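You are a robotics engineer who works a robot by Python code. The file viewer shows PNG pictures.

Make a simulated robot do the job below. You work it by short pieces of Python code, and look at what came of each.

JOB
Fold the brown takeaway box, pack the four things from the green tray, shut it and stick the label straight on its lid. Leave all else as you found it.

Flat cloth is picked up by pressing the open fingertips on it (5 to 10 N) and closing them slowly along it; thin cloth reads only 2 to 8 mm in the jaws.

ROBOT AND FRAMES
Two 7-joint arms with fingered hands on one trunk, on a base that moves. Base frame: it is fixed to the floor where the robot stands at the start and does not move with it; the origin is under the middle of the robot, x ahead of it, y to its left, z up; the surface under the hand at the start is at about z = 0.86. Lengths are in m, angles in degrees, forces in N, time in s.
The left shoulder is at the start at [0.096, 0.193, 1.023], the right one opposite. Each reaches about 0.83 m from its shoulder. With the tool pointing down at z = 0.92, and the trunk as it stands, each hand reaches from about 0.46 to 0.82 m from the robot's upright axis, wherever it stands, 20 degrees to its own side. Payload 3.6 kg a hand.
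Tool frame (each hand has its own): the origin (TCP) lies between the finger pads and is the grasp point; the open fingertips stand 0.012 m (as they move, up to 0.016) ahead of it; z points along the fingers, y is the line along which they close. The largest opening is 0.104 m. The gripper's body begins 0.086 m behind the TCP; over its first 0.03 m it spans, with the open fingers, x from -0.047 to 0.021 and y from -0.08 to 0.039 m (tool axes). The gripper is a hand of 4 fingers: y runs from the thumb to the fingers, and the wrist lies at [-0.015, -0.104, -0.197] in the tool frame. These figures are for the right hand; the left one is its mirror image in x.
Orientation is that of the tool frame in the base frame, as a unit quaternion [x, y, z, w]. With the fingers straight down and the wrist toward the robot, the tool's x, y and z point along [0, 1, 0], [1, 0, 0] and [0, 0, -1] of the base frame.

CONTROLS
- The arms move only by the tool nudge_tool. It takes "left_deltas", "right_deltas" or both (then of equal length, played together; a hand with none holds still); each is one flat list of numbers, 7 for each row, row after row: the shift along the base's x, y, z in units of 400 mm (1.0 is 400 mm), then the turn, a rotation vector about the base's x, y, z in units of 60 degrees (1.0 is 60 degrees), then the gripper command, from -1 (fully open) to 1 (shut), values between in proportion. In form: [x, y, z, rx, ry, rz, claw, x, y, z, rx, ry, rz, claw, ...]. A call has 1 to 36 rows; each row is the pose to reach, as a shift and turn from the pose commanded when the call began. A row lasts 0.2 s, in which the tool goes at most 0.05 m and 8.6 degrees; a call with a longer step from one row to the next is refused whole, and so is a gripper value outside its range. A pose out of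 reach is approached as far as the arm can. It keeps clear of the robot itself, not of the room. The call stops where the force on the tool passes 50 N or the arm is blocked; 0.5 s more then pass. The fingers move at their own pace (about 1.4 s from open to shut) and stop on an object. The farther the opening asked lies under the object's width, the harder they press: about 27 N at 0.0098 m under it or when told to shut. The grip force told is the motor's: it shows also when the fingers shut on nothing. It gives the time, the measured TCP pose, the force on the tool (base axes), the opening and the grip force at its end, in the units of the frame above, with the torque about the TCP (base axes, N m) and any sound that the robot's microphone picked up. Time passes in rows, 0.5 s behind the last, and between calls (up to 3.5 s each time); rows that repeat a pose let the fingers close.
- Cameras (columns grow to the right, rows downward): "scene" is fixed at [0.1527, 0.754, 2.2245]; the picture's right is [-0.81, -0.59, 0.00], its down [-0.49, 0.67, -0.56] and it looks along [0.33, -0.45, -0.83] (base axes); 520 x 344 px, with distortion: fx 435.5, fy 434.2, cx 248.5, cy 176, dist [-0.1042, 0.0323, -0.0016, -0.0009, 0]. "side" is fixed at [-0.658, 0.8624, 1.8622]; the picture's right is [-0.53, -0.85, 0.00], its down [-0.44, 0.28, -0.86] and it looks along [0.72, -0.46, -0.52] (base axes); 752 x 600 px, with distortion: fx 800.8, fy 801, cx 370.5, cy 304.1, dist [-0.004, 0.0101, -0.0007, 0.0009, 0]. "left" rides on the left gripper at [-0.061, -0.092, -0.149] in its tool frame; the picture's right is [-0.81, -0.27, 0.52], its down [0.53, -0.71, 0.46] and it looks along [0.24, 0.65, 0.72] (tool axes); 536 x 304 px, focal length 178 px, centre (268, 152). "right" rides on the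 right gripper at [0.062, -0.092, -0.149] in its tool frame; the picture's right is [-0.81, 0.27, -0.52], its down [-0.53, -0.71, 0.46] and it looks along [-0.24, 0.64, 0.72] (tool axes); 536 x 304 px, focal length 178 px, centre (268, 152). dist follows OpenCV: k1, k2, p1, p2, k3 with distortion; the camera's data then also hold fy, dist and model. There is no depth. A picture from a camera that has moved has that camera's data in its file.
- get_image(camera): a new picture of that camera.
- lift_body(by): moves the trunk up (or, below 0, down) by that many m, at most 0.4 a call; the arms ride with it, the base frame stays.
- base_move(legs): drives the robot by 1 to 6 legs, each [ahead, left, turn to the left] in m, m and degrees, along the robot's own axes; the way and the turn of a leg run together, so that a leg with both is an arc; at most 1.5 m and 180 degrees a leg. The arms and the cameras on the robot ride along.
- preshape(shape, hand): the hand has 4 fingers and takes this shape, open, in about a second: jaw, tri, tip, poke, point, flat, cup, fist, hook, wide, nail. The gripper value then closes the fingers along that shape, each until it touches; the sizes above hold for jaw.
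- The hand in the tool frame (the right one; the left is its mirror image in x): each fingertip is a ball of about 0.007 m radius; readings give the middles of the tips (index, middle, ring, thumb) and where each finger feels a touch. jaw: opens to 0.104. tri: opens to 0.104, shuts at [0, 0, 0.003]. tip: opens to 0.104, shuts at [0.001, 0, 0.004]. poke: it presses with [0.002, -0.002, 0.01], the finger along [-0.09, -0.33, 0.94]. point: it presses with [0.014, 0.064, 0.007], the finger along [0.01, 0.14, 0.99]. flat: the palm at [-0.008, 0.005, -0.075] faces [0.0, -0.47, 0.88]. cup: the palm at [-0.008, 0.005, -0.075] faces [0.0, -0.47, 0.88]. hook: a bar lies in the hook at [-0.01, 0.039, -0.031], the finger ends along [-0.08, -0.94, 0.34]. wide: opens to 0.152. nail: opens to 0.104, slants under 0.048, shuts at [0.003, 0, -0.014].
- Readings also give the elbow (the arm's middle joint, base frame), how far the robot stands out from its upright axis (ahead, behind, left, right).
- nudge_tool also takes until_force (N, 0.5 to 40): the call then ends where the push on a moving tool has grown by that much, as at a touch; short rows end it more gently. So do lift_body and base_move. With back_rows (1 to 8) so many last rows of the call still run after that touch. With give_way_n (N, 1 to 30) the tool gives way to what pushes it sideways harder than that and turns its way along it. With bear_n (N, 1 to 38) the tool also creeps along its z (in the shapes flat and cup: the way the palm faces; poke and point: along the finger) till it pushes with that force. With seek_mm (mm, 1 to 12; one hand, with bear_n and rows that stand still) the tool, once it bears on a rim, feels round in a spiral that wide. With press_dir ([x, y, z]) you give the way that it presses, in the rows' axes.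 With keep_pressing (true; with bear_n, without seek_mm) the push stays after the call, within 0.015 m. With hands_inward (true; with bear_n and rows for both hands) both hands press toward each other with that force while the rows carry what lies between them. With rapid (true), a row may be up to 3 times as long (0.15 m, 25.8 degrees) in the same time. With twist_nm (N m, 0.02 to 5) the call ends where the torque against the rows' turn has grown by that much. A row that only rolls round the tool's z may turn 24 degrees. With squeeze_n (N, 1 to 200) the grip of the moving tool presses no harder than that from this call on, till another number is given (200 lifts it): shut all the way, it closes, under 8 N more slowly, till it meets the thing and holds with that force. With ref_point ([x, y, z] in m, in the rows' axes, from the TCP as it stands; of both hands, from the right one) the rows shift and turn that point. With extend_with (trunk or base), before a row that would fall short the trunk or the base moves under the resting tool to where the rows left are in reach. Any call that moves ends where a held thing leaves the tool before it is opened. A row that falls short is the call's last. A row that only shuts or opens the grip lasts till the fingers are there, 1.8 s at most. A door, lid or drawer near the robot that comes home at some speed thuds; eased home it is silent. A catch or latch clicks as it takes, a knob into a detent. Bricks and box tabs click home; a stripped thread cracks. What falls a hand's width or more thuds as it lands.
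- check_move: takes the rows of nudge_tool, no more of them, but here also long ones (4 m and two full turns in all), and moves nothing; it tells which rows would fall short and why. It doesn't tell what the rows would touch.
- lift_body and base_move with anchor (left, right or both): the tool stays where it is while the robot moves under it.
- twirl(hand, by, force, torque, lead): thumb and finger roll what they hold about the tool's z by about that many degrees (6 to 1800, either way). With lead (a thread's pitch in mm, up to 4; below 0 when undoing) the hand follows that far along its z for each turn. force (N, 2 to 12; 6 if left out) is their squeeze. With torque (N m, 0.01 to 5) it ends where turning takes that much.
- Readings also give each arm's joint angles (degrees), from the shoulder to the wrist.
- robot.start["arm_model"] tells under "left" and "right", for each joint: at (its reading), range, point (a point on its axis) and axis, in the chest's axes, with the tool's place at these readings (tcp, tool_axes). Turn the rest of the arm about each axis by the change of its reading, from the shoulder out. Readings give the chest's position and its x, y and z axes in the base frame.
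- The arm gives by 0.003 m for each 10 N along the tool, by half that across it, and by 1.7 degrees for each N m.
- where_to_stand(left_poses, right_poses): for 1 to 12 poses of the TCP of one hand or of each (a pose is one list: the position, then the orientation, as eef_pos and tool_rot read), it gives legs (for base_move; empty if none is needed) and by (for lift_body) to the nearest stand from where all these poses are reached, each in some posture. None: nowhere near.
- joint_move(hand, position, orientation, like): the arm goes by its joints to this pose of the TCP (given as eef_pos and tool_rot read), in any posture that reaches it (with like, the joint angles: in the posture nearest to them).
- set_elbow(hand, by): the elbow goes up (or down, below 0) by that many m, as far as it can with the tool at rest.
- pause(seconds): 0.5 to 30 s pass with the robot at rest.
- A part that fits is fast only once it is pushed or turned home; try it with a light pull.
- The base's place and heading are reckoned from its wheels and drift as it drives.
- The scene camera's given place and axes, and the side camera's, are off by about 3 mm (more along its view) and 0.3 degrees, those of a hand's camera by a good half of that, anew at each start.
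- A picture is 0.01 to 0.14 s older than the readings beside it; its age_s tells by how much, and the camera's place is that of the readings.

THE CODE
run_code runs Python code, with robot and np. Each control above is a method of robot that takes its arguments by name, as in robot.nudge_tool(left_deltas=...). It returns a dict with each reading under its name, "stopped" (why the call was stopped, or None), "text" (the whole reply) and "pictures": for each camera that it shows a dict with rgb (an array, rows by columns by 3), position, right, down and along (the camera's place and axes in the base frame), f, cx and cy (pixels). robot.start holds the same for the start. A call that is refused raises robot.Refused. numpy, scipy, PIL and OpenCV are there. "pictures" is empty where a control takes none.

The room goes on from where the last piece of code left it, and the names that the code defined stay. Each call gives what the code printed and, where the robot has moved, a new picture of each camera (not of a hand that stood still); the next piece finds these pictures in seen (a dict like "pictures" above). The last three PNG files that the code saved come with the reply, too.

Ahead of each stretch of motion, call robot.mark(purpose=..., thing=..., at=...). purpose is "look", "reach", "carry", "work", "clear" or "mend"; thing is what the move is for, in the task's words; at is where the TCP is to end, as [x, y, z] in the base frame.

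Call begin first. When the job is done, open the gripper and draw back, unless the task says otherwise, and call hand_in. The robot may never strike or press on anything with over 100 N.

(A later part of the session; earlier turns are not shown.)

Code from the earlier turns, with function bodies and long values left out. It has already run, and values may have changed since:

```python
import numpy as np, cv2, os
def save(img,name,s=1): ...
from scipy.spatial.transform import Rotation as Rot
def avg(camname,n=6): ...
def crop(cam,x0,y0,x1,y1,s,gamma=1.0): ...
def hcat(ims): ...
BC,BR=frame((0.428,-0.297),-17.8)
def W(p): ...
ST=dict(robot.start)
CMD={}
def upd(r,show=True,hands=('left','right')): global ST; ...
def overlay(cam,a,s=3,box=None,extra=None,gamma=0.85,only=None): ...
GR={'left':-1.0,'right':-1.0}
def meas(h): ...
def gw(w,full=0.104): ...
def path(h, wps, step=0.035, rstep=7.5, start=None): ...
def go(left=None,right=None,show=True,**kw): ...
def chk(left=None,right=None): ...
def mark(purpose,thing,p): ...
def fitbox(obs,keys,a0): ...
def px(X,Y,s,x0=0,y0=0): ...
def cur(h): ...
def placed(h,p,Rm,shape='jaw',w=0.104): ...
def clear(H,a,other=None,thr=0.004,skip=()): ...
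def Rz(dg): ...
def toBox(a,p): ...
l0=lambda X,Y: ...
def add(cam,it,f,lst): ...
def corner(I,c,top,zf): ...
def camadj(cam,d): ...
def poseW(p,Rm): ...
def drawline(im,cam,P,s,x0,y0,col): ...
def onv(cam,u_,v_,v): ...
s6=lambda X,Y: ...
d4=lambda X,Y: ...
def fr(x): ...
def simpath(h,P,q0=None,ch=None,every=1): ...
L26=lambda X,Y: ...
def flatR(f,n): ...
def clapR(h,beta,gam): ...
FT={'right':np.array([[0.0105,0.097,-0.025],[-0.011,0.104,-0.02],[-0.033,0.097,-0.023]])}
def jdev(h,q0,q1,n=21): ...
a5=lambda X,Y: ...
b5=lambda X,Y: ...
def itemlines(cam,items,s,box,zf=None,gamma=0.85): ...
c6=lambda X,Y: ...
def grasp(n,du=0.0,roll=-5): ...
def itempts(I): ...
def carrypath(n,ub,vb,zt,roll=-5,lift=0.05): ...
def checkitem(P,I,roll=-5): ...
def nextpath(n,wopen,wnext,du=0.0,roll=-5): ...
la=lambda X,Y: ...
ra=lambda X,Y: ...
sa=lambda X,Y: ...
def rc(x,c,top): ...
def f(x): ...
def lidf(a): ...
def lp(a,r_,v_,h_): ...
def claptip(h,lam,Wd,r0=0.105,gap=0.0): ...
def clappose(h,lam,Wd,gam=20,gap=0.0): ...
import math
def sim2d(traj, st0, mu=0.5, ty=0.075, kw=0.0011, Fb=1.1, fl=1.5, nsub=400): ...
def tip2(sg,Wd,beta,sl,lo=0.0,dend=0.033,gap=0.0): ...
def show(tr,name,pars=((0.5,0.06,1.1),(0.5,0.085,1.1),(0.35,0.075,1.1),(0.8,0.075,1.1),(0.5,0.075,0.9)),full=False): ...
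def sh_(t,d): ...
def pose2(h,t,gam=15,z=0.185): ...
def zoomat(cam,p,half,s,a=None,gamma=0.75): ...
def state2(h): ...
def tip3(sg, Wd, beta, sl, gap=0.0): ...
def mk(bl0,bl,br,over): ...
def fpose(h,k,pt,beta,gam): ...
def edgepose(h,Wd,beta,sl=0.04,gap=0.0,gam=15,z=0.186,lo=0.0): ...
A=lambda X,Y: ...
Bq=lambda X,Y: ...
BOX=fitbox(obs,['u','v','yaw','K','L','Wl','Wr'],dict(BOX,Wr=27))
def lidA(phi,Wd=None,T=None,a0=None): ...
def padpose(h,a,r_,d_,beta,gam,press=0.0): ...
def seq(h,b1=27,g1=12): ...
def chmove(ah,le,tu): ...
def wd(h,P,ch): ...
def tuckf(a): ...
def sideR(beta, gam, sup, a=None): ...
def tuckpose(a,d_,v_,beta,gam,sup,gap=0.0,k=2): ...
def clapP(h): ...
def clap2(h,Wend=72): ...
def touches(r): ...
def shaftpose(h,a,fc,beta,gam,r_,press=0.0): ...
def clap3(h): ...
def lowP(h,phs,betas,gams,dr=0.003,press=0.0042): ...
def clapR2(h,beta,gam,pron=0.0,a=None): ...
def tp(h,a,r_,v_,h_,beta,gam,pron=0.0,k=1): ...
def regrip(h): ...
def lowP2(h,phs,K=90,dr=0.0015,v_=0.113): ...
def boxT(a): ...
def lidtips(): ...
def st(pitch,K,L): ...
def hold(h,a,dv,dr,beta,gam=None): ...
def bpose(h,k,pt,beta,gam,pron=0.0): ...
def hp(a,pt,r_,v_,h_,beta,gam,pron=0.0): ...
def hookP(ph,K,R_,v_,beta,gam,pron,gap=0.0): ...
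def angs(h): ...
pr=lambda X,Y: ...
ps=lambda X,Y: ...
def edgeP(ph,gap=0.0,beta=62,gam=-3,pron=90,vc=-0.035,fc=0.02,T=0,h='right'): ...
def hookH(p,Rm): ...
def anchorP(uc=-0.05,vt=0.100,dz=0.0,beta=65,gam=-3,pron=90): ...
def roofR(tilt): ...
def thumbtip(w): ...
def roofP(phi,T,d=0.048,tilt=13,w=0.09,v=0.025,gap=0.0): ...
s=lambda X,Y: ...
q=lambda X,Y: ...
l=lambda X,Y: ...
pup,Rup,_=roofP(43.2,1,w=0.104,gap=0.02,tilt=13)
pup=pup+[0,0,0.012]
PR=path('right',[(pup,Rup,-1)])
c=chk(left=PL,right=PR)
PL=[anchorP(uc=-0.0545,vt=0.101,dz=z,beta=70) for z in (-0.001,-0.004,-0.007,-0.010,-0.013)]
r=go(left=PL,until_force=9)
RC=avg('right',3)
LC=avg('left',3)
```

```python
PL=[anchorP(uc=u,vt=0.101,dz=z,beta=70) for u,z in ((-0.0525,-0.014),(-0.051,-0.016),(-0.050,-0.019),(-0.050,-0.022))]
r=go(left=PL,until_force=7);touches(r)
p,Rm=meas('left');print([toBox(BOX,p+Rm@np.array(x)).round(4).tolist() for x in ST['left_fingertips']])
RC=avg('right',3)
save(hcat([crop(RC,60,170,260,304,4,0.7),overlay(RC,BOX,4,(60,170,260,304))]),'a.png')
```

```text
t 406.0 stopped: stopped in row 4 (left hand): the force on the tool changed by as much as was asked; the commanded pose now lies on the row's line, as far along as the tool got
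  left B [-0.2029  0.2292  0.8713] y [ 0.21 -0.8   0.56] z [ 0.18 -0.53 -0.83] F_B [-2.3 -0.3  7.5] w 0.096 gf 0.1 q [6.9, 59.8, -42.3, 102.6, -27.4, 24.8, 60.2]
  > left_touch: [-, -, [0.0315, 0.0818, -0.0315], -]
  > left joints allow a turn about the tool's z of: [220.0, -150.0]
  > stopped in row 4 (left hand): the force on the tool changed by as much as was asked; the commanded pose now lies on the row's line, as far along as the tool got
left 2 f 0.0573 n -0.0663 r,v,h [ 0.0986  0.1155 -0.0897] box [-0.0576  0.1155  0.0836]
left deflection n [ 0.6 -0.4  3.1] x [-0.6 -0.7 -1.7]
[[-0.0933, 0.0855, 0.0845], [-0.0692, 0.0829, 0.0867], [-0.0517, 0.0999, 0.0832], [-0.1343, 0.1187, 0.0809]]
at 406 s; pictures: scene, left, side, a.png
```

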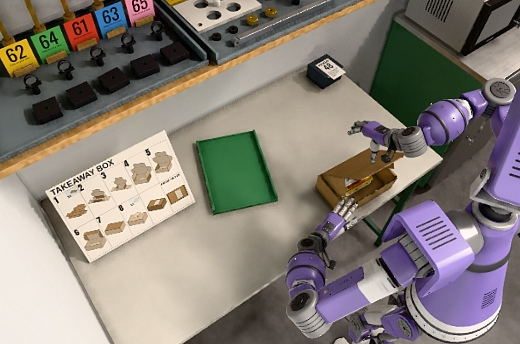

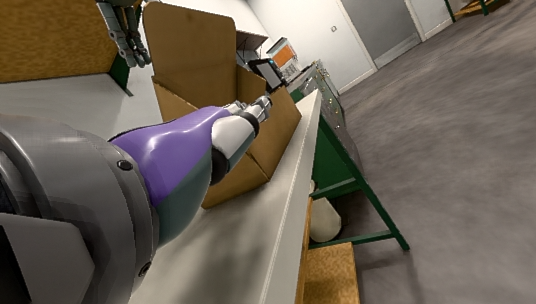

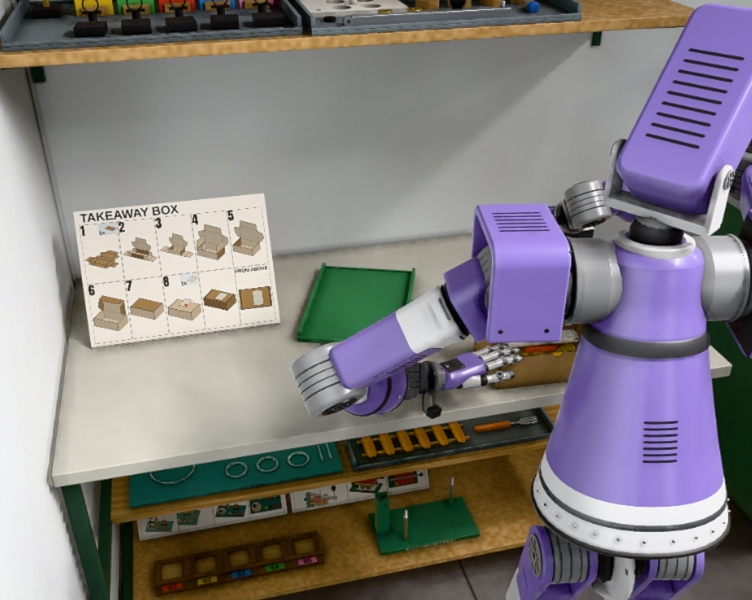

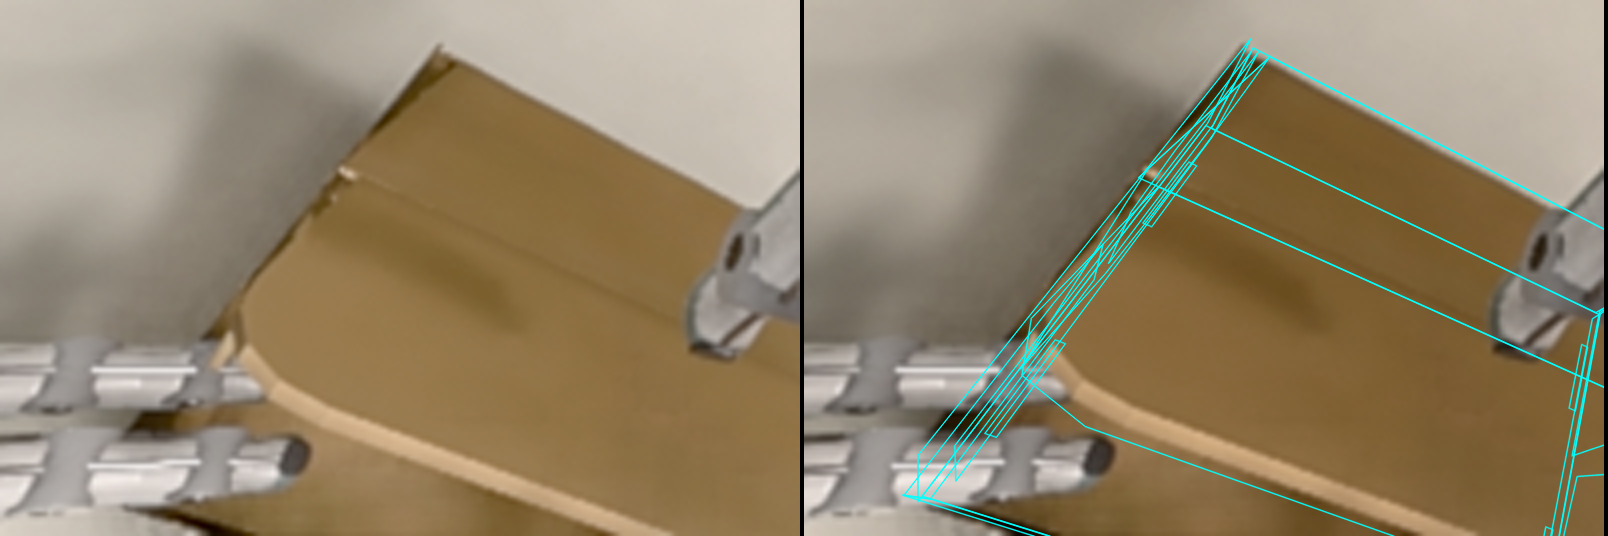

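```python
PH=41.0
P=[roofP(43.2,1,w=0.104,gap=g,d=0.052) for g in (0.012,0.002)]+[roofP(42,3,w=0.104,d=0.052)]
Ts=np.linspace(8,50,8)
wT=lambda T:0.104-(0.104-0.080)*T/105
P+=[roofP(PH,T,w=wT(T),d=0.052) for T in Ts]
c=chk(right=P)
if 'every row' in c['text']:
    mark('work','tuck flap',P[-1][0])
    r=go(right=P);touches(r)
    for h in('left','right'):
        p,Rm=meas(h);print(h,[toBox(BOX,p+Rm@np.array(x)).round(4).tolist() for x in ST[h+'_fingertips']])
    print(ST['right_fingertips'],thumbtip(wT(50)),r['left_force'] if 'left_force' in r else '')
    LC=avg('left',3);a=lidA(PH,T=50)
    save(hcat([crop(LC,130,0,330,220,4,0.7),overlay(LC,a,4,(130,0,330,220))]),'b.png')
```

```text
every row is in reach
right fingertips at the last pose, as now bent (base frame): [[0.374, -0.173, 1.065], [0.368, -0.189, 1.063], [0.362, -0.204, 1.067], [0.264, -0.136, 1.038]]
t 410.8 stopped: None
  right B [-0.1469  0.0991  1.0557] y [ 0.97 -0.06  0.22] z [ 0.22 -0.02 -0.98] F_B [ 1.4 -0.6  5.1] w 0.0907 gf 0.1 q [100.4, 20.7, -108.7, 126.9, 31.3, -86.7, 107.4]
  > left_touch: [-, -, [0.0314, 0.084, -0.0315], -]
  > right_touch: [-, -, -, [0.0033, -0.0563, 0.011]]
  > right joints allow a turn about the tool's z of: [80.0, -80.0]
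left 2 f 0.0593 n -0.0673 r,v,h [ 0.099   0.114  -0.0889] box [-0.0574  0.114   0.0844]
left deflection n [ 0.6 -0.4 -2. ] x [-0.6 -0.7 -0.3]
right 3 f -0.0445 n 0.0362 r,v,h [ 0.1834  0.0301 -0.0478] box [-0.0908  0.0301  0.1722]
left [[-0.0935, 0.0857, 0.0842], [-0.0694, 0.0832, 0.0863], [-0.0502, 0.099, 0.0879], [-0.1346, 0.1189, 0.0808]]
right [[0.0145, 0.0326, 0.2027], [0.0149, 0.0153, 0.2028], [0.0138, -0.001, 0.2067], [-0.0864, 0.0268, 0.1809]]
[[0.0063, 0.0531, 0.0042], [-0.011, 0.0536, 0.0042], [-0.0273, 0.0535, 0.0002], [0.0, -0.0501, 0.0035]] [ 0.     -0.0543  0.0037]
at 411 s; pictures: scene, right, side, b.png
```

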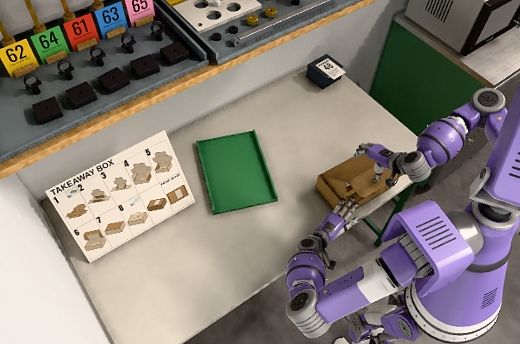

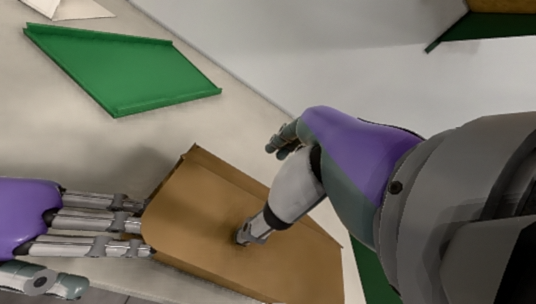

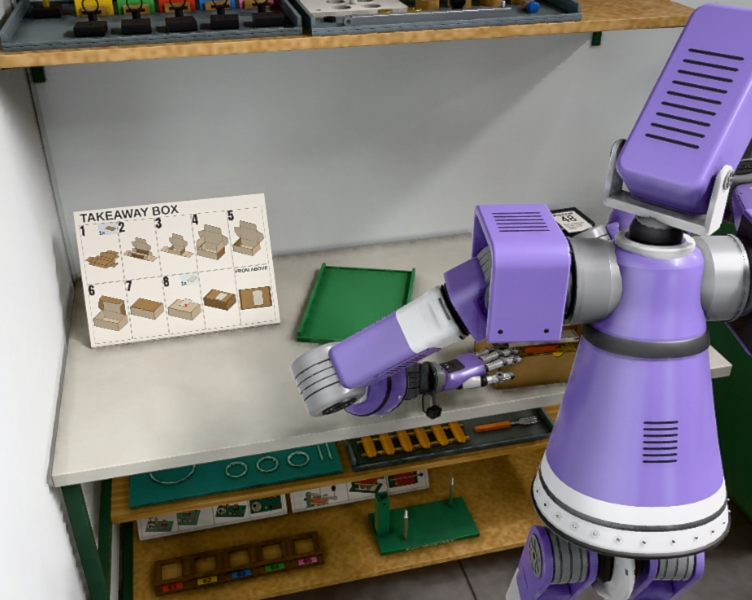

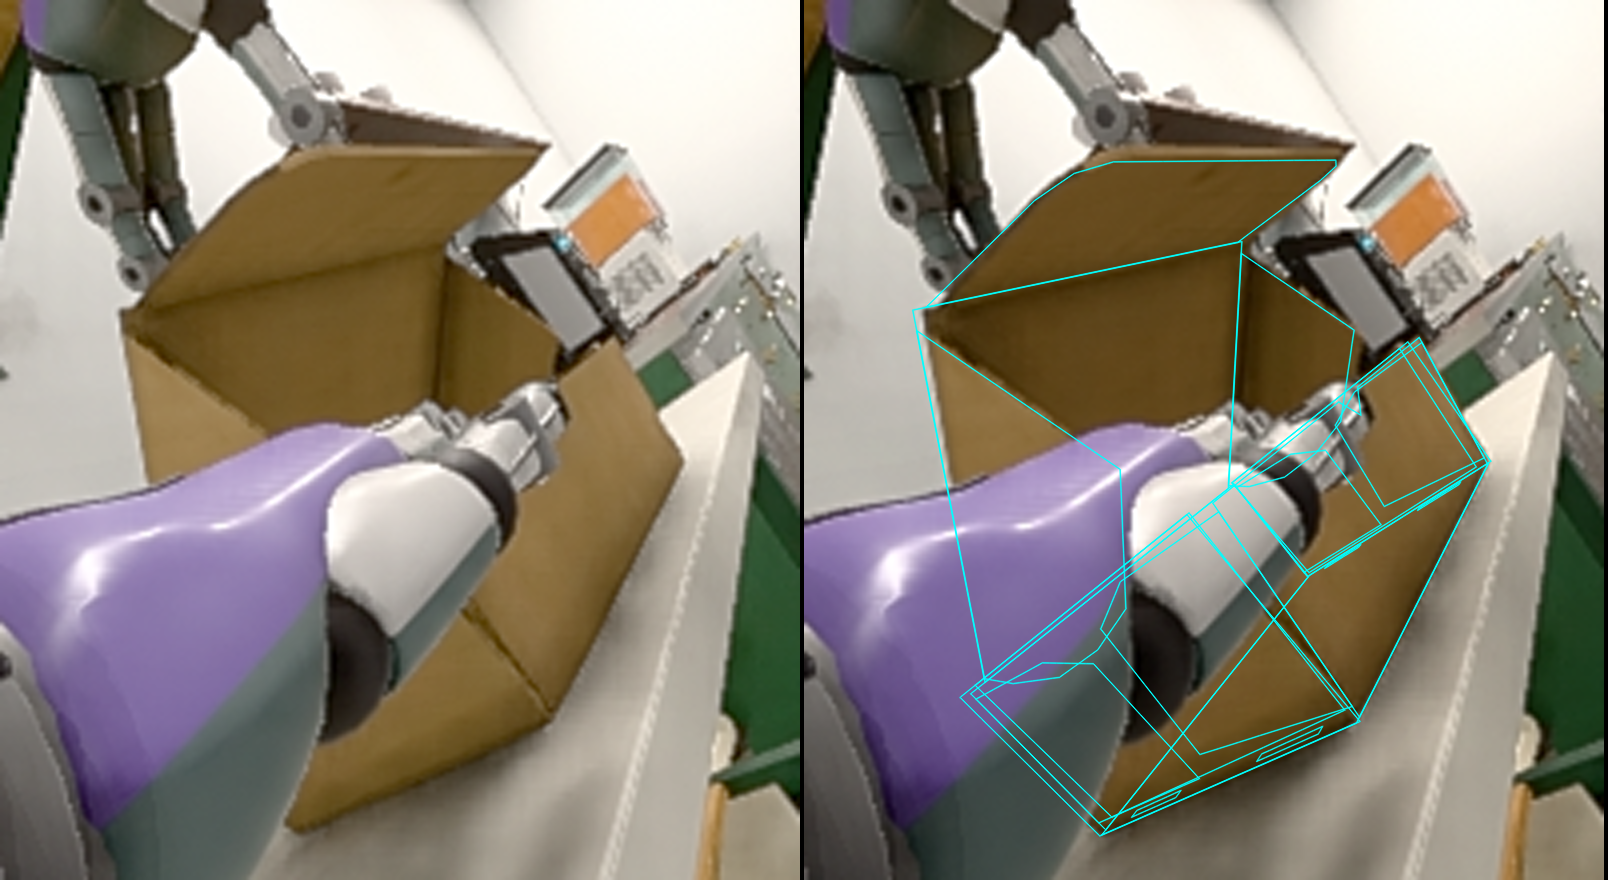

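```python
def roof2(phi,T,d,r_,fg=0.0,v=0.025,tg=0.0):
    a=lidA(phi,T=T);o,e,ev_,n=tuckf(a);A=o+e*d+ev_*v+n*(0.008+tg);Bc=lp(a,r_,v,0.0085+fg)
    D=Rz(BOX['yaw']).T@(Bc-A);w=math.hypot(D[0],D[2])-0.016;tilt=math.degrees(math.atan2(D[2],D[0]))
    Rm=roofR(tilt);return (A-Rm@thumbtip(w),Rm,gw(w)),tilt,w
PH=40.2
spec=[(56,0.0515,0.117,0.029),(62,0.051,0.116,0.023),(68,0.050,0.115,0.017),(74,0.049,0.114,0.011),(80,0.048,0.113,0.006),(86,0.047,0.112,0.002),(92,0.0465,0.111,0.001),(97,0.046,0.110,0.0005),(102,0.0455,0.110,0.0005),(106,0.045,0.110,0.0005)]
P=[]
for T,d,r_,fg in spec:
    p,t,w=roof2(PH,T,d,r_,fg);P.append(p);print(T,round(t,1),round(w,4),p[0],clear(placed('right',p[0],p[1],'jaw',w),lidA(PH,T=T),placed('left',*meas('left'),'flat',0.104),thr=0.0))
print(cur('right')[0],GR)
c=chk(right=P)
```

```text
56 7.7 0.0861 [-0.1494  0.0977  1.0439] []
62 8.0 0.0816 [-0.1504  0.0978  1.0392] []
68 8.2 0.0761 [-0.1509  0.0978  1.0348] []
74 8.2 0.0701 [-0.1511  0.0978  1.0305] []
80 8.4 0.0645 [-0.1508  0.0978  1.0267] []
86 8.9 0.0592 [-0.1501  0.0978  1.0233] []
92 10.9 0.0563 [-0.1486  0.0977  1.0209] []
97 12.5 0.0539 [-0.147   0.0976  1.0191] []
102 15.0 0.0512 [-0.1456  0.0975  1.0179] []
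106 16.9 0.0489 [-0.1444  0.0974  1.0171] []
[-0.1469  0.0976  1.056 ] {'left': -1, 'right': -0.7802197802197803}
every row is in reach
right fingertips at the last pose, as now bent (base frame): [[0.371, -0.172, 1.026], [0.365, -0.188, 1.027], [0.358, -0.203, 1.03], [0.277, -0.141, 0.997]]
at 411 s; pictures: scene, side
```

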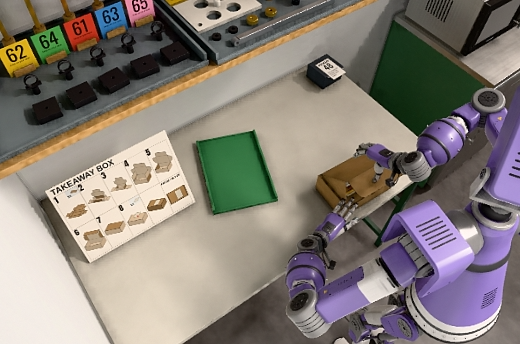

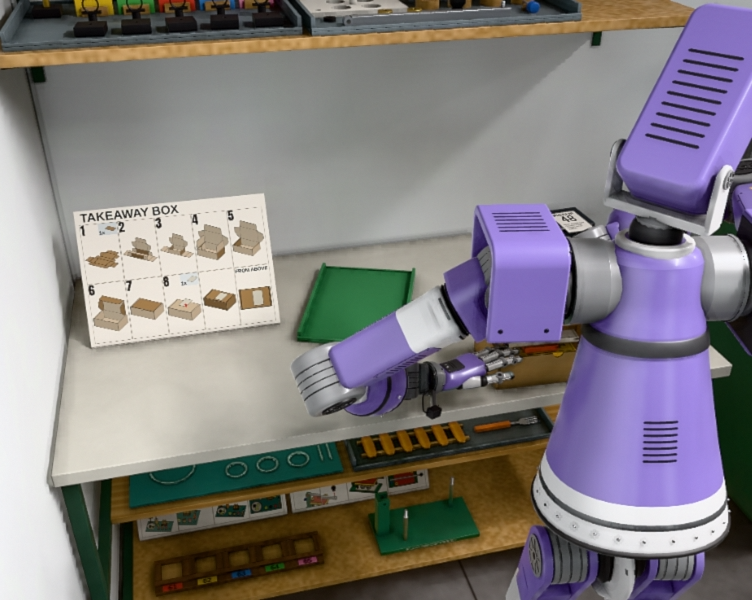

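```python
r=go(right=P[:6]);touches(r)
for h in('left','right'):
    p,Rm=meas(h);print(h,[toBox(BOX,p+Rm@np.array(x)).round(4).tolist() for x in ST[h+'_fingertips']])
print(ST['right_fingertips'],thumbtip(0.0592));print([k for k in r if 'force' in k]);print(BR.T@np.array(r['left_force']) if 'left_force' in r else '')
LC=avg('left',3);a=lidA(PH,T=86)
save(hcat([crop(LC,130,0,330,220,4,0.7),overlay(LC,a,4,(130,0,330,220))]),'b.png')
```

```text
t 412.4 stopped: None
  right B [-0.1522  0.0996  1.022 ] y [ 0.99 -0.06  0.14] z [ 0.14 -0.01 -0.99] F_B [-1.4  0.7  3.9] w 0.071 gf 4.3 q [97.5, 20.4, -110.4, 123.7, 32.1, -83.2, 106.6]
  > left_touch: [-, -, [0.0347, 0.0877, -0.0346], -]
  > right_touch: [-, -, -, [-0.0001, -0.0335, 0.0083]]
  > right joints allow a turn about the tool's z of: [80.0, -80.0]
left 2 f 0.0611 n -0.0718 r,v,h [ 0.0993  0.1134 -0.0833] box [-0.0538  0.1134  0.0888]
left deflection n [ 0.6 -0.4  0.5] x [-0.6 -0.7  0.1]
right 3 f -0.0256 n 0.0231 r,v,h [ 0.1562  0.0267 -0.0546] box [-0.0756  0.0267  0.1486]
left [[-0.0934, 0.0854, 0.0838], [-0.0693, 0.0828, 0.0858], [-0.0501, 0.1, 0.0849], [-0.1345, 0.1185, 0.0805]]
right [[-0.004, 0.0324, 0.1619], [-0.0009, 0.0176, 0.1635], [-0.0048, -0.0005, 0.1669], [-0.0799, 0.0272, 0.1522]]
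[[0.0058, 0.0392, 0.0052], [-0.009, 0.0426, 0.0041], [-0.0271, 0.0392, 0.0002], [0.0004, -0.0373, 0.0041]] [ 0.     -0.0376  0.0069]
['left_wrist_force', 'left_gripper_force', 'right_wrist_force', 'right_gripper_force']
at 412 s; pictures: scene, right, side, b.png
```

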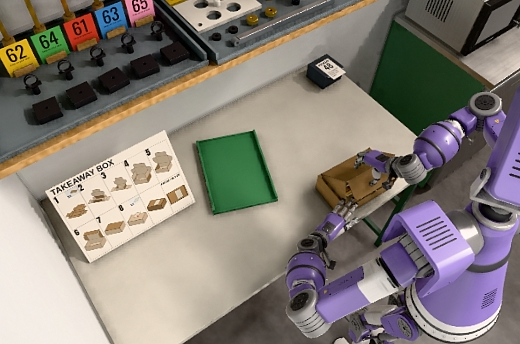

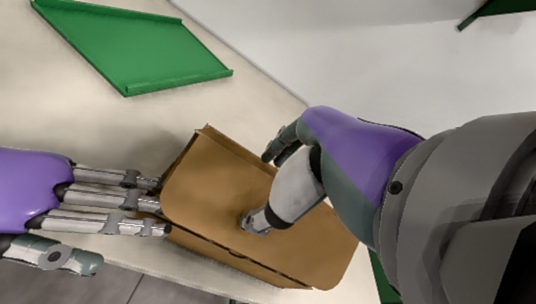

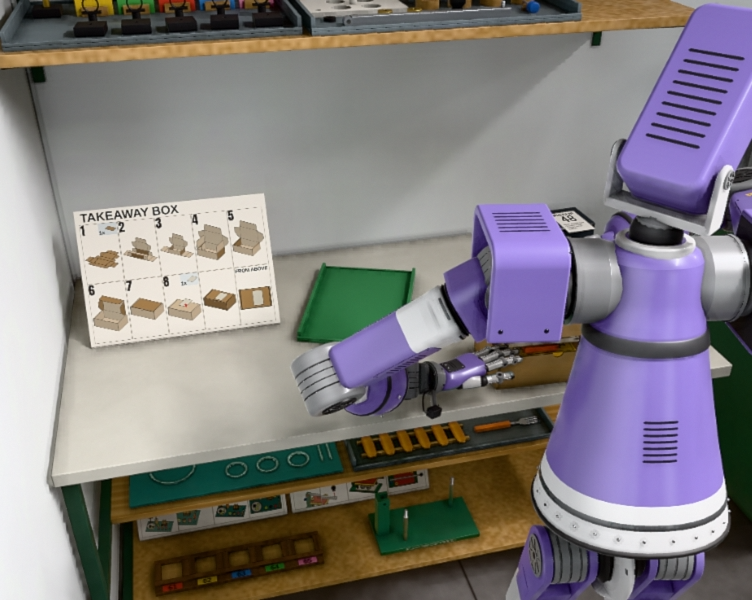

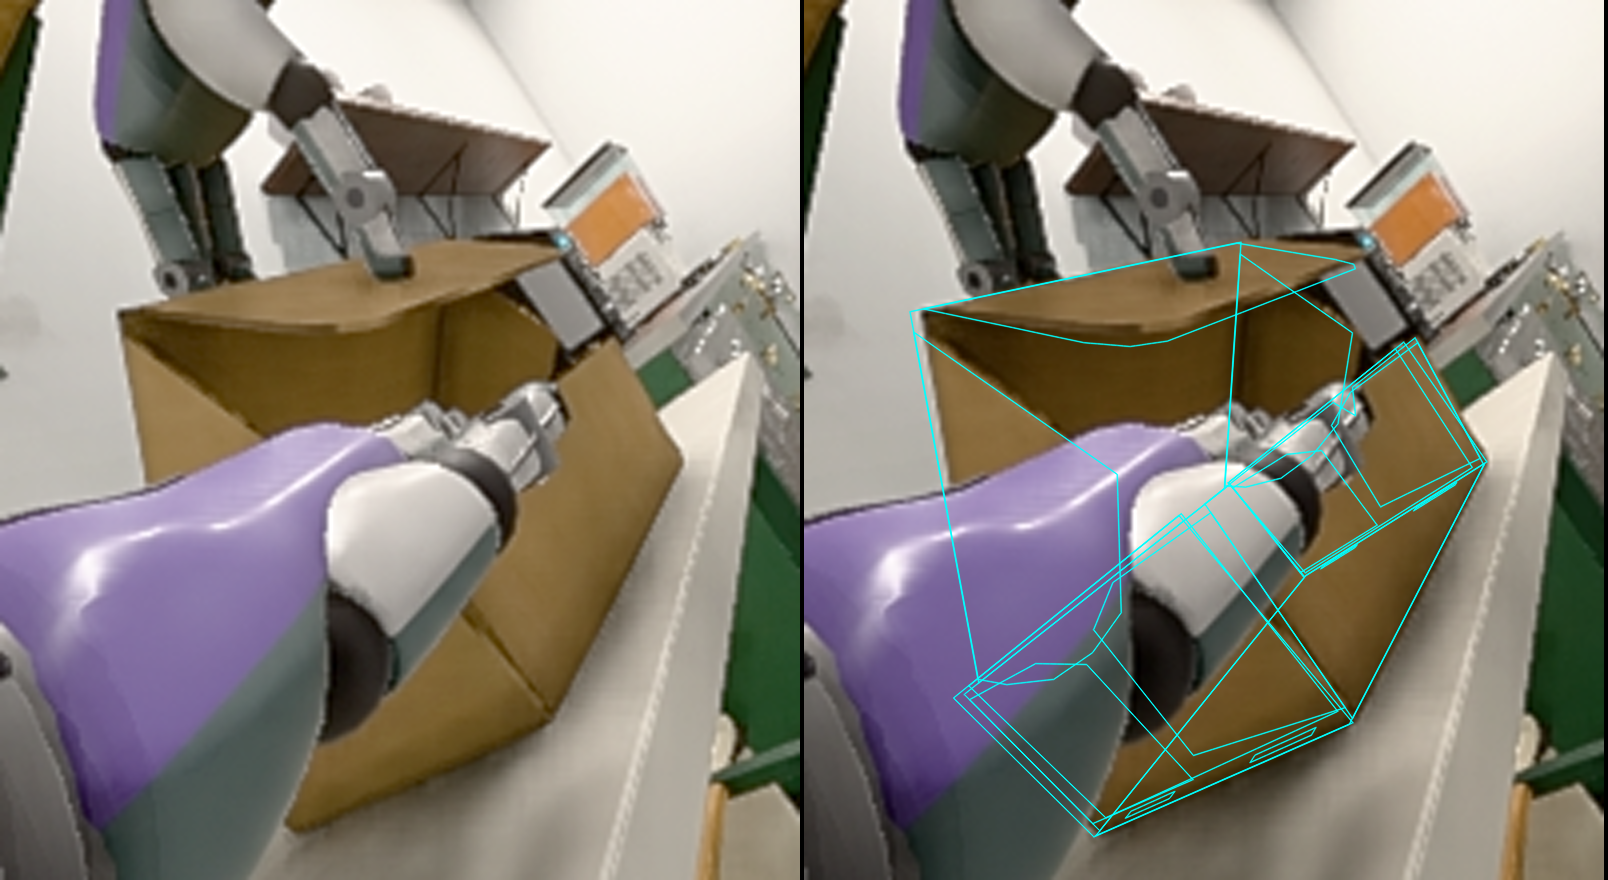

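```python
from scipy.optimize import brentq
def roof3(phi,T,d,w=0.0592,fg=0.0,tg=0.0):
    r_=brentq(lambda r_:roof2(phi,T,d,r_,fg,tg=tg)[2]-w,0.04,0.14);p,t,w2=roof2(phi,T,d,r_,fg,tg=tg);return (p[0],p[1],gw(w)),t,r_
P=[]
for T,d in ((91,0.0465),(96,0.046),(100,0.0455),(104,0.045),(108,0.045)):
    p,t,r_=roof3(PH,T,d,fg=0.0);P.append(p);print(T,round(t,1),round(r_,4),p[0])
print(GR,gw(0.0592))
P=[(p,Rm,GR['right']) for p,Rm,g in P]
c=chk(right=P)
if 'every row' in c['text']:
    r=go(right=P);touches(r)
    for h in('left','right'):
        p,Rm=meas(h);print(h,[toBox(BOX,p+Rm@np.array(x)).round(4).tolist() for x in ST[h+'_fingertips']])
    print(ST['right_fingertips']);print(BR.T@np.array(r['left_wrist_force']))
    LC=avg('left',3);RC=avg('right',3);a=lidA(PH,T=105)
    save(hcat([crop(LC,130,0,330,220,4,0.7),overlay(LC,a,4,(130,0,330,220))]),'b.png')
    save(hcat([crop(RC,130,90,390,304,3,0.7),overlay(RC,a,3,(130,90,390,304))]),'a.png')
```

```text
91 7.0 0.106 [-0.1468  0.0976  1.0192]
96 6.9 0.102 [-0.1437  0.0974  1.0166]
100 6.5 0.0984 [-0.1409  0.0972  1.0146]
104 5.8 0.0946 [-0.138   0.097   1.0126]
108 5.4 0.0911 [-0.1353  0.0969  1.0106]
{'left': -1, 'right': -0.1385607188766944} -0.13846153846153864
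every row is in reach
right fingertips at the last pose, as now bent (base frame): [[0.368, -0.171, 1.008], [0.365, -0.187, 1.008], [0.355, -0.201, 1.012], [0.294, -0.148, 1.001]]
t 416.0 stopped: None
  right B [-0.1383  0.0987  1.0094] y [ 0.99 -0.06  0.08] z [ 0.08 -0.01 -1.  ] F_B [-1.6  0.6  5. ] w 0.0709 gf 4.8 q [96.6, 20.0, -109.7, 118.4, 35.5, -79.0, 102.8]
  > left_touch: [-, -, [0.0321, 0.0852, -0.0337], -]
  > right_touch: [-, -, -, [0.0006, -0.0353, 0.007]]
  > right joints allow a turn about the tool's z of: [90.0, -70.0]
left 2 f 0.0593 n -0.0699 r,v,h [ 0.0997  0.1144 -0.0867] box [-0.0564  0.1144  0.0865]
left deflection n [ 0.6 -0.4 -1.6] x [-0.6 -0.7 -0.1]
right 3 f -0.0278 n 0.0228 r,v,h [ 0.1413  0.0273 -0.0539] box [-0.0642  0.0273  0.139 ]
left [[-0.0929, 0.0856, 0.0838], [-0.0688, 0.0831, 0.0858], [-0.05, 0.1005, 0.087], [-0.1341, 0.1187, 0.0805]]
right [[0.0116, 0.0324, 0.1483], [0.0131, 0.0175, 0.1484], [0.0093, -0.0003, 0.1529], [-0.0695, 0.0263, 0.1412]]
[[0.0058, 0.041, 0.004], [-0.009, 0.0426, 0.0041], [-0.0269, 0.0392, -0.0006], [-0.0005, -0.0404, 0.0043]]
[-2.1147  0.3713  4.8   ]
at 416 s; pictures: scene, right, side, b.png, a.png
```

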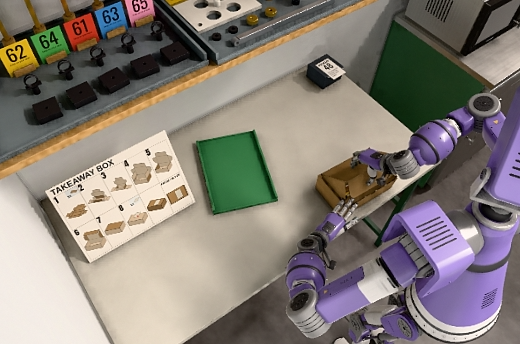

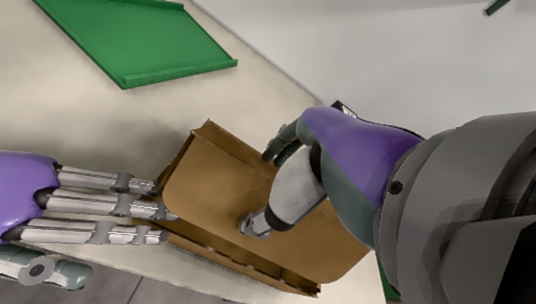

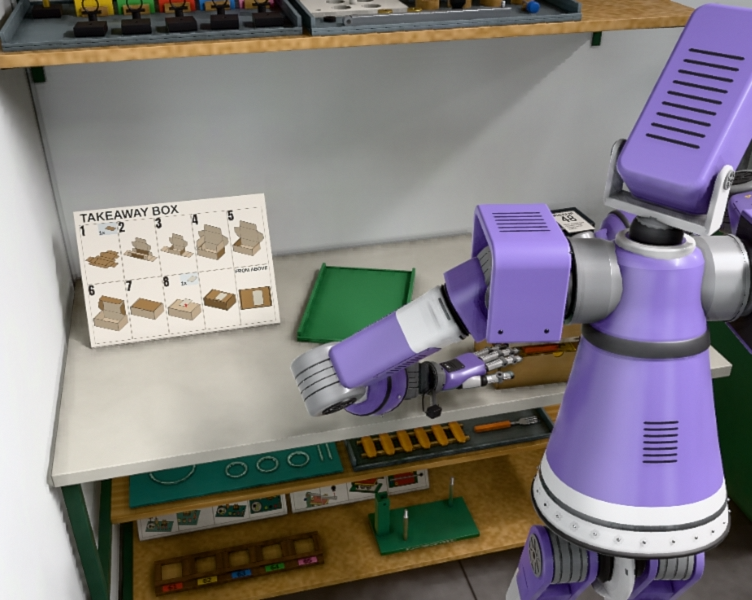

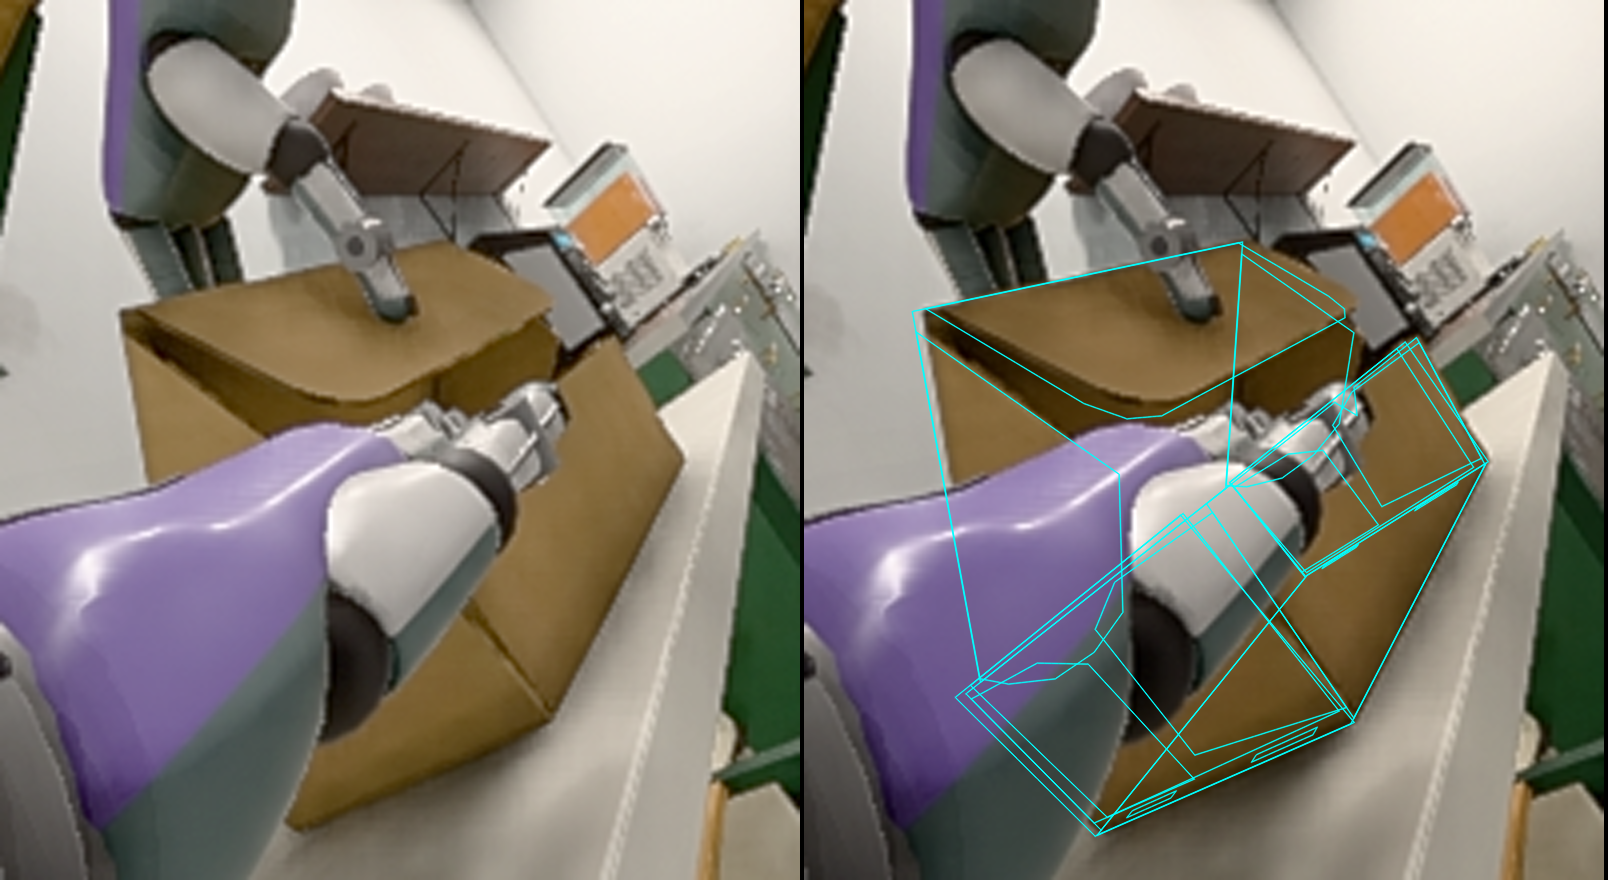

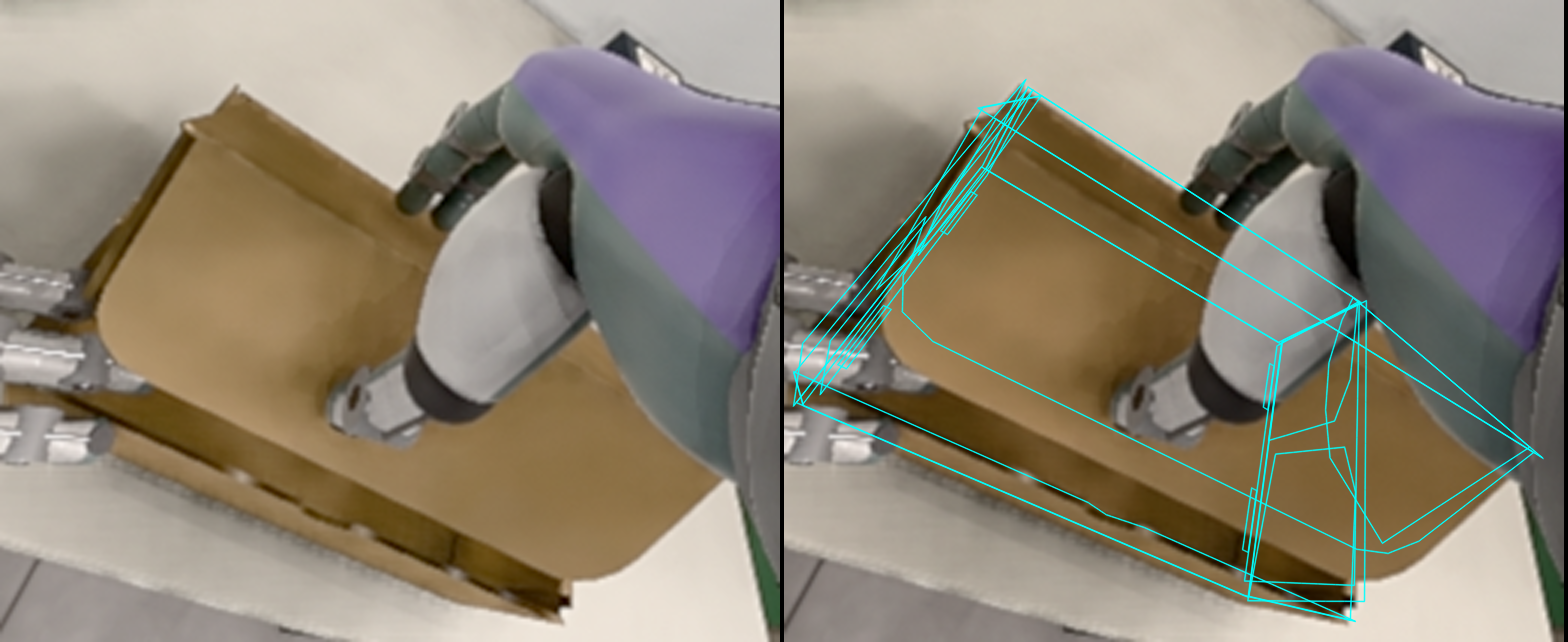

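```python
l=lambda X,Y:px(X,Y,4,130,0);q=lambda X,Y:px(X,Y,3,130,90)
obs=[(LC,'L',(0.308,0.11),l(122,312)),(LC,'floor',(-0.078,0.121),l(552,722)),(LC,'floor',(-0.078,-0.121),l(684,460)),(LC,'floor',(0.078,0.121),l(294,834)),(LC,'F',(-0.158,-0.118),l(615,338)),(LC,'L',(0.308,-0.11),l(447,241)),
(RC,'L',(0.308,0.11),q(181,124)),(RC,'K',(0.158,0.118),q(237,87)),(RC,'F',(-0.158,-0.118),q(566,620))]
a=fitbox(obs,['u','v','yaw','L'],dict(BOX,T=101));print(180-a['K']-a['L'])
p,Rm=meas('right');TT=np.array(ST['right_fingertips'])
def tuckT(a):
    p,Rm=meas('right');c=p+Rm@np.array(ST['right_fingertips'][3])
    f=lambda T:(lambda o,e,ev_,n:(c-o)@n-0.0075)(*tuckf(dict(a,T=T)))
    T=brentq(f,40,140);o,e,ev_,n=tuckf(dict(a,T=T));return T,(c-o)@e
print(tuckT(a));a['T']=tuckT(a)[0]
o,er,ev_,eh=lidf(a);print([[round((p+Rm@t-o)@e,4) for e in(er,ev_,eh)] for t in TT])
save(overlay(LC,a,5,(130,0,330,220)),'b.png');save(overlay(RC,a,4,(130,90,390,304)),'a.png')
```

```text
{'u': -0.1113, 'v': 0.0713, 'yaw': -3.1684, 'L': 50.8059} res [-0.5  0.   0.4 -0.   0.1  0.4 -0.7  0.9 -0.5 -0.1 -0.4  0.6 -0.6  0.   1.1  0.1  1.5  0.7]
38.59321927408464
(100.2394238418681, np.float64(0.042507586300902046))
[[np.float64(0.0909), np.float64(0.0313), np.float64(0.013)], [np.float64(0.0898), np.float64(0.0165), np.float64(0.014)], [np.float64(0.0956), np.float64(-0.0013), np.float64(0.0151)], [np.float64(0.1498), np.float64(0.0257), np.float64(-0.0432)]]
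at 416 s; pictures: b.png, a.png
```

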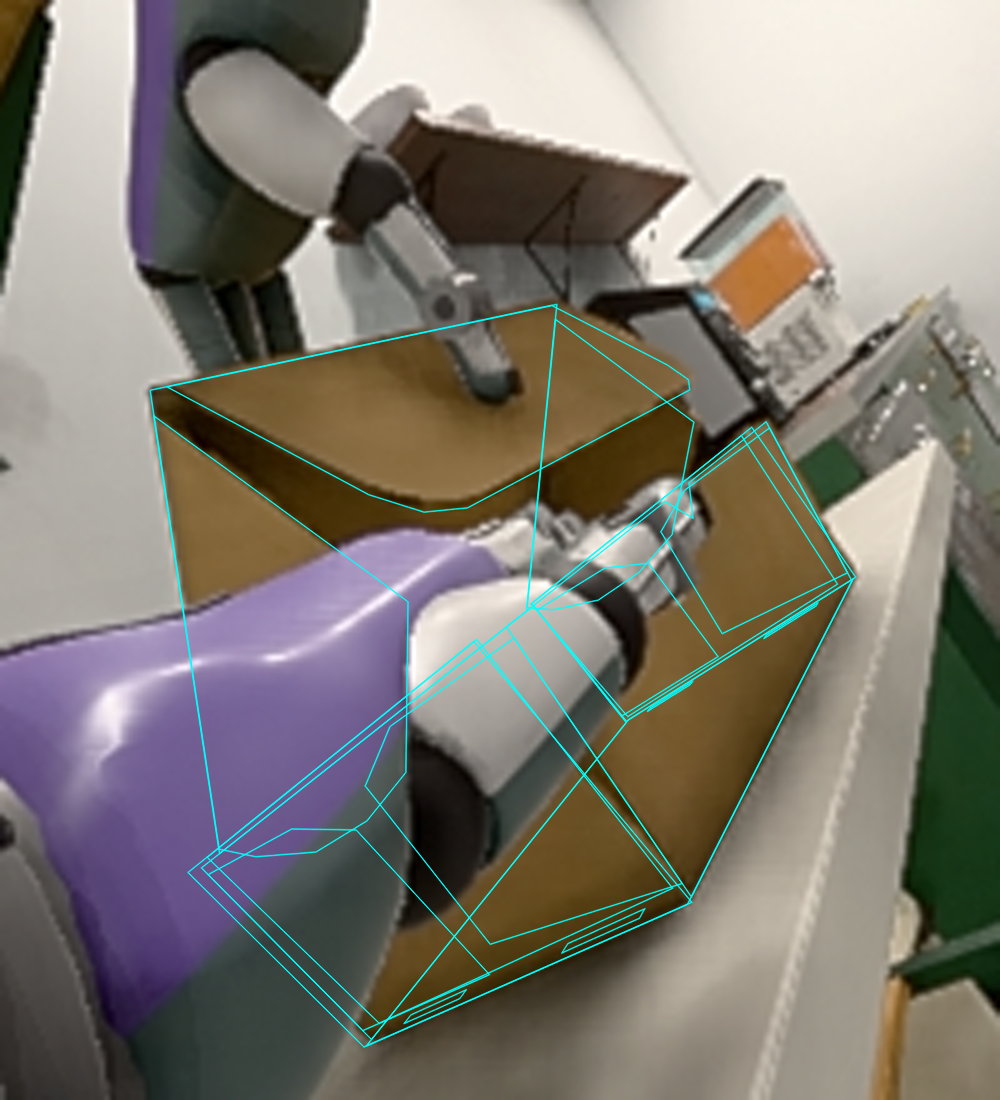

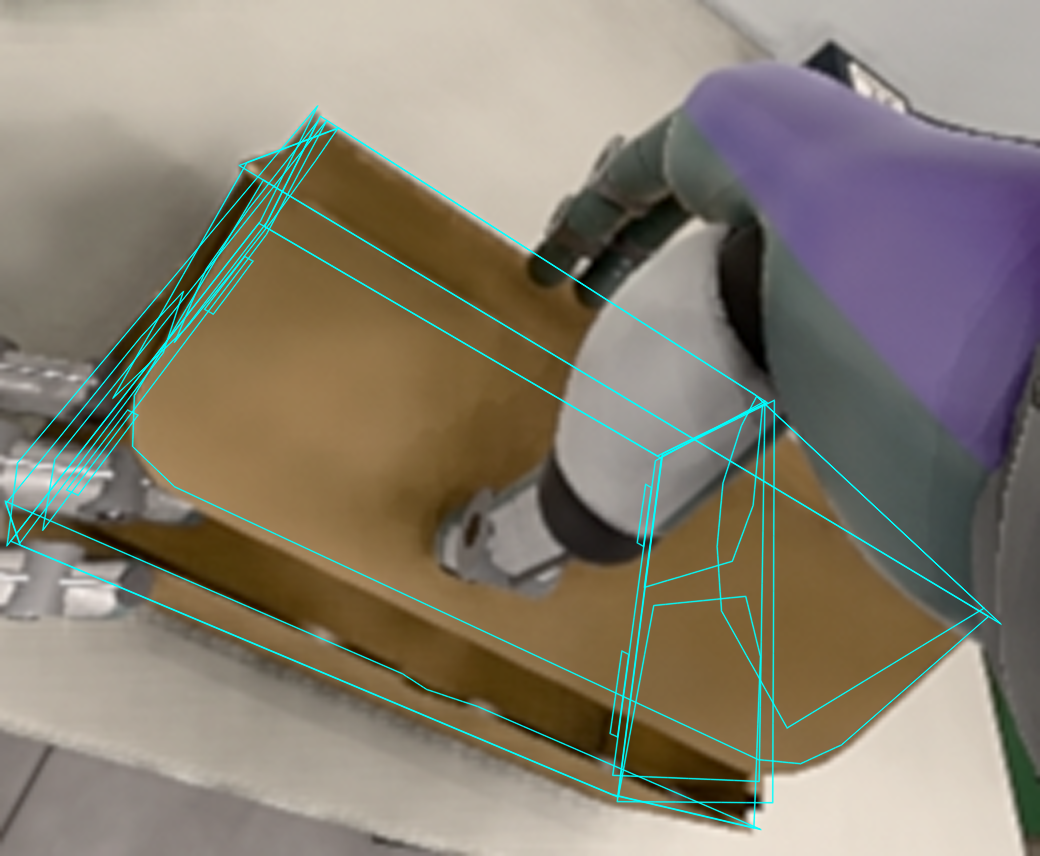

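```python
BOX.update(a)
def roof4(phi,T,d=0.043,fg=0.0,v=0.0257):
    a=lidA(phi,T=T);o,e,ev_,n=tuckf(a);A=o+e*d+ev_*v+n*0.0075
    ol,er,_,eh=lidf(a)
    f=lambda t:(A+roofR(t)@(TT[0]-TT[3])-ol)@eh-0.0085-fg
    t=brentq(f,-50,40);Rm=roofR(t);return (A-Rm@TT[3],Rm,GR['right']),t
pm,Rmm=meas('right');pc,Rc_=cur('right');print('lag',pc-pm,Rot.from_matrix(Rc_@Rmm.T).as_rotvec(degrees=True))
print(roof4(38.6,100.2,0.0425,0.0045)[0][0],pm)
dp=pc-pm;dR=Rc_@Rmm.T
def cmp_(q): return (q[0]+dp*[1,0,0.5],dR@q[1],q[2])
PR=[cmp_(roof4(ph,T,fg=fg)[0]) for ph,T,fg in ((40,102,0.003),(41.3,104,0.001),(42.5,105.5,-0.0005))]
print([q[0] for q in PR],roof4(42.5,105.5)[1])
pl,Rl=cur('left');pl,Rl=meas('left') if 'left' not in CMD else (pl,Rl)
Y=Rz(BOX['yaw'])
PL=[(pl,Rl,-1)]*3+[(pl+Y@np.array(d),Rl,-1) for d in ((-0.003,0.002,0.005),(-0.006,0.007,0.010),(-0.008,0.018,0.013),(-0.011,0.035,0.015),(-0.015,0.06,0.017))]
PR+=[PR[-1]]*5
a2=lidA(42.5,T=105)
for p,Rm,g in PL[2:]: print([toBox(BOX,p+Rm@t).round(4).tolist() for t in FT['left']],clear(placed('left',p,Rm,'flat',0.104),a2,thr=0.002))
c=chk(left=PL,right=PR)
```

```text
lag [ 0.003  -0.0019  0.0012] [ 0.2011 -0.6311  0.1804]
[-0.1383  0.0991  1.0094] [-0.1383  0.0987  1.0094]
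[array([-0.1327,  0.0989,  1.0106]), array([-0.1298,  0.0988,  1.0105]), array([-0.1274,  0.0986,  1.0108])] -3.062060362133375
[[-0.0912, 0.0861, 0.0843], [-0.0669, 0.0832, 0.0854], [-0.0483, 0.0997, 0.0854]] ['idx-F -3', 'mid-F -1', 'mid-EFl -5', 'mid-Ol -6', 'mid-Nl -6', 'ring-EFl -4', 'ring-Ol -7', 'ring-Nl -5']
[[-0.0942, 0.0881, 0.0893], [-0.0699, 0.0852, 0.0904], [-0.0513, 0.1017, 0.0904]] ['mid-F -1', 'mid-EFl 0', 'mid-Ol -4', 'mid-Nl -0', 'ring-EFl 2', 'ring-Ol -3', 'ring-Nl -2']
[[-0.0972, 0.0931, 0.0943], [-0.0729, 0.0902, 0.0954], [-0.0543, 0.1067, 0.0954]] ['ring-Wl 1']
[[-0.0992, 0.1041, 0.0973], [-0.0749, 0.1012, 0.0984], [-0.0563, 0.1177, 0.0984]] ['ring-Wl 1']
[[-0.1022, 0.1211, 0.0993], [-0.0779, 0.1182, 0.1004], [-0.0593, 0.1347, 0.1004]] []
[[-0.1062, 0.1461, 0.1013], [-0.0819, 0.1432, 0.1024], [-0.0633, 0.1597, 0.1024]] []
every row is in reach
left fingertips at the last pose, as now bent (base frame): [[0.297, -0.021, 0.958], [0.319, -0.033, 0.959], [0.342, -0.025, 0.961], [0.271, 0.024, 0.955]]
right fingertips at the last pose, as now bent (base frame): [[0.376, -0.171, 1.002], [0.373, -0.187, 1.002], [0.363, -0.202, 1.006], [0.299, -0.148, 1.007]]
at 418 s; pictures: scene, side
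```

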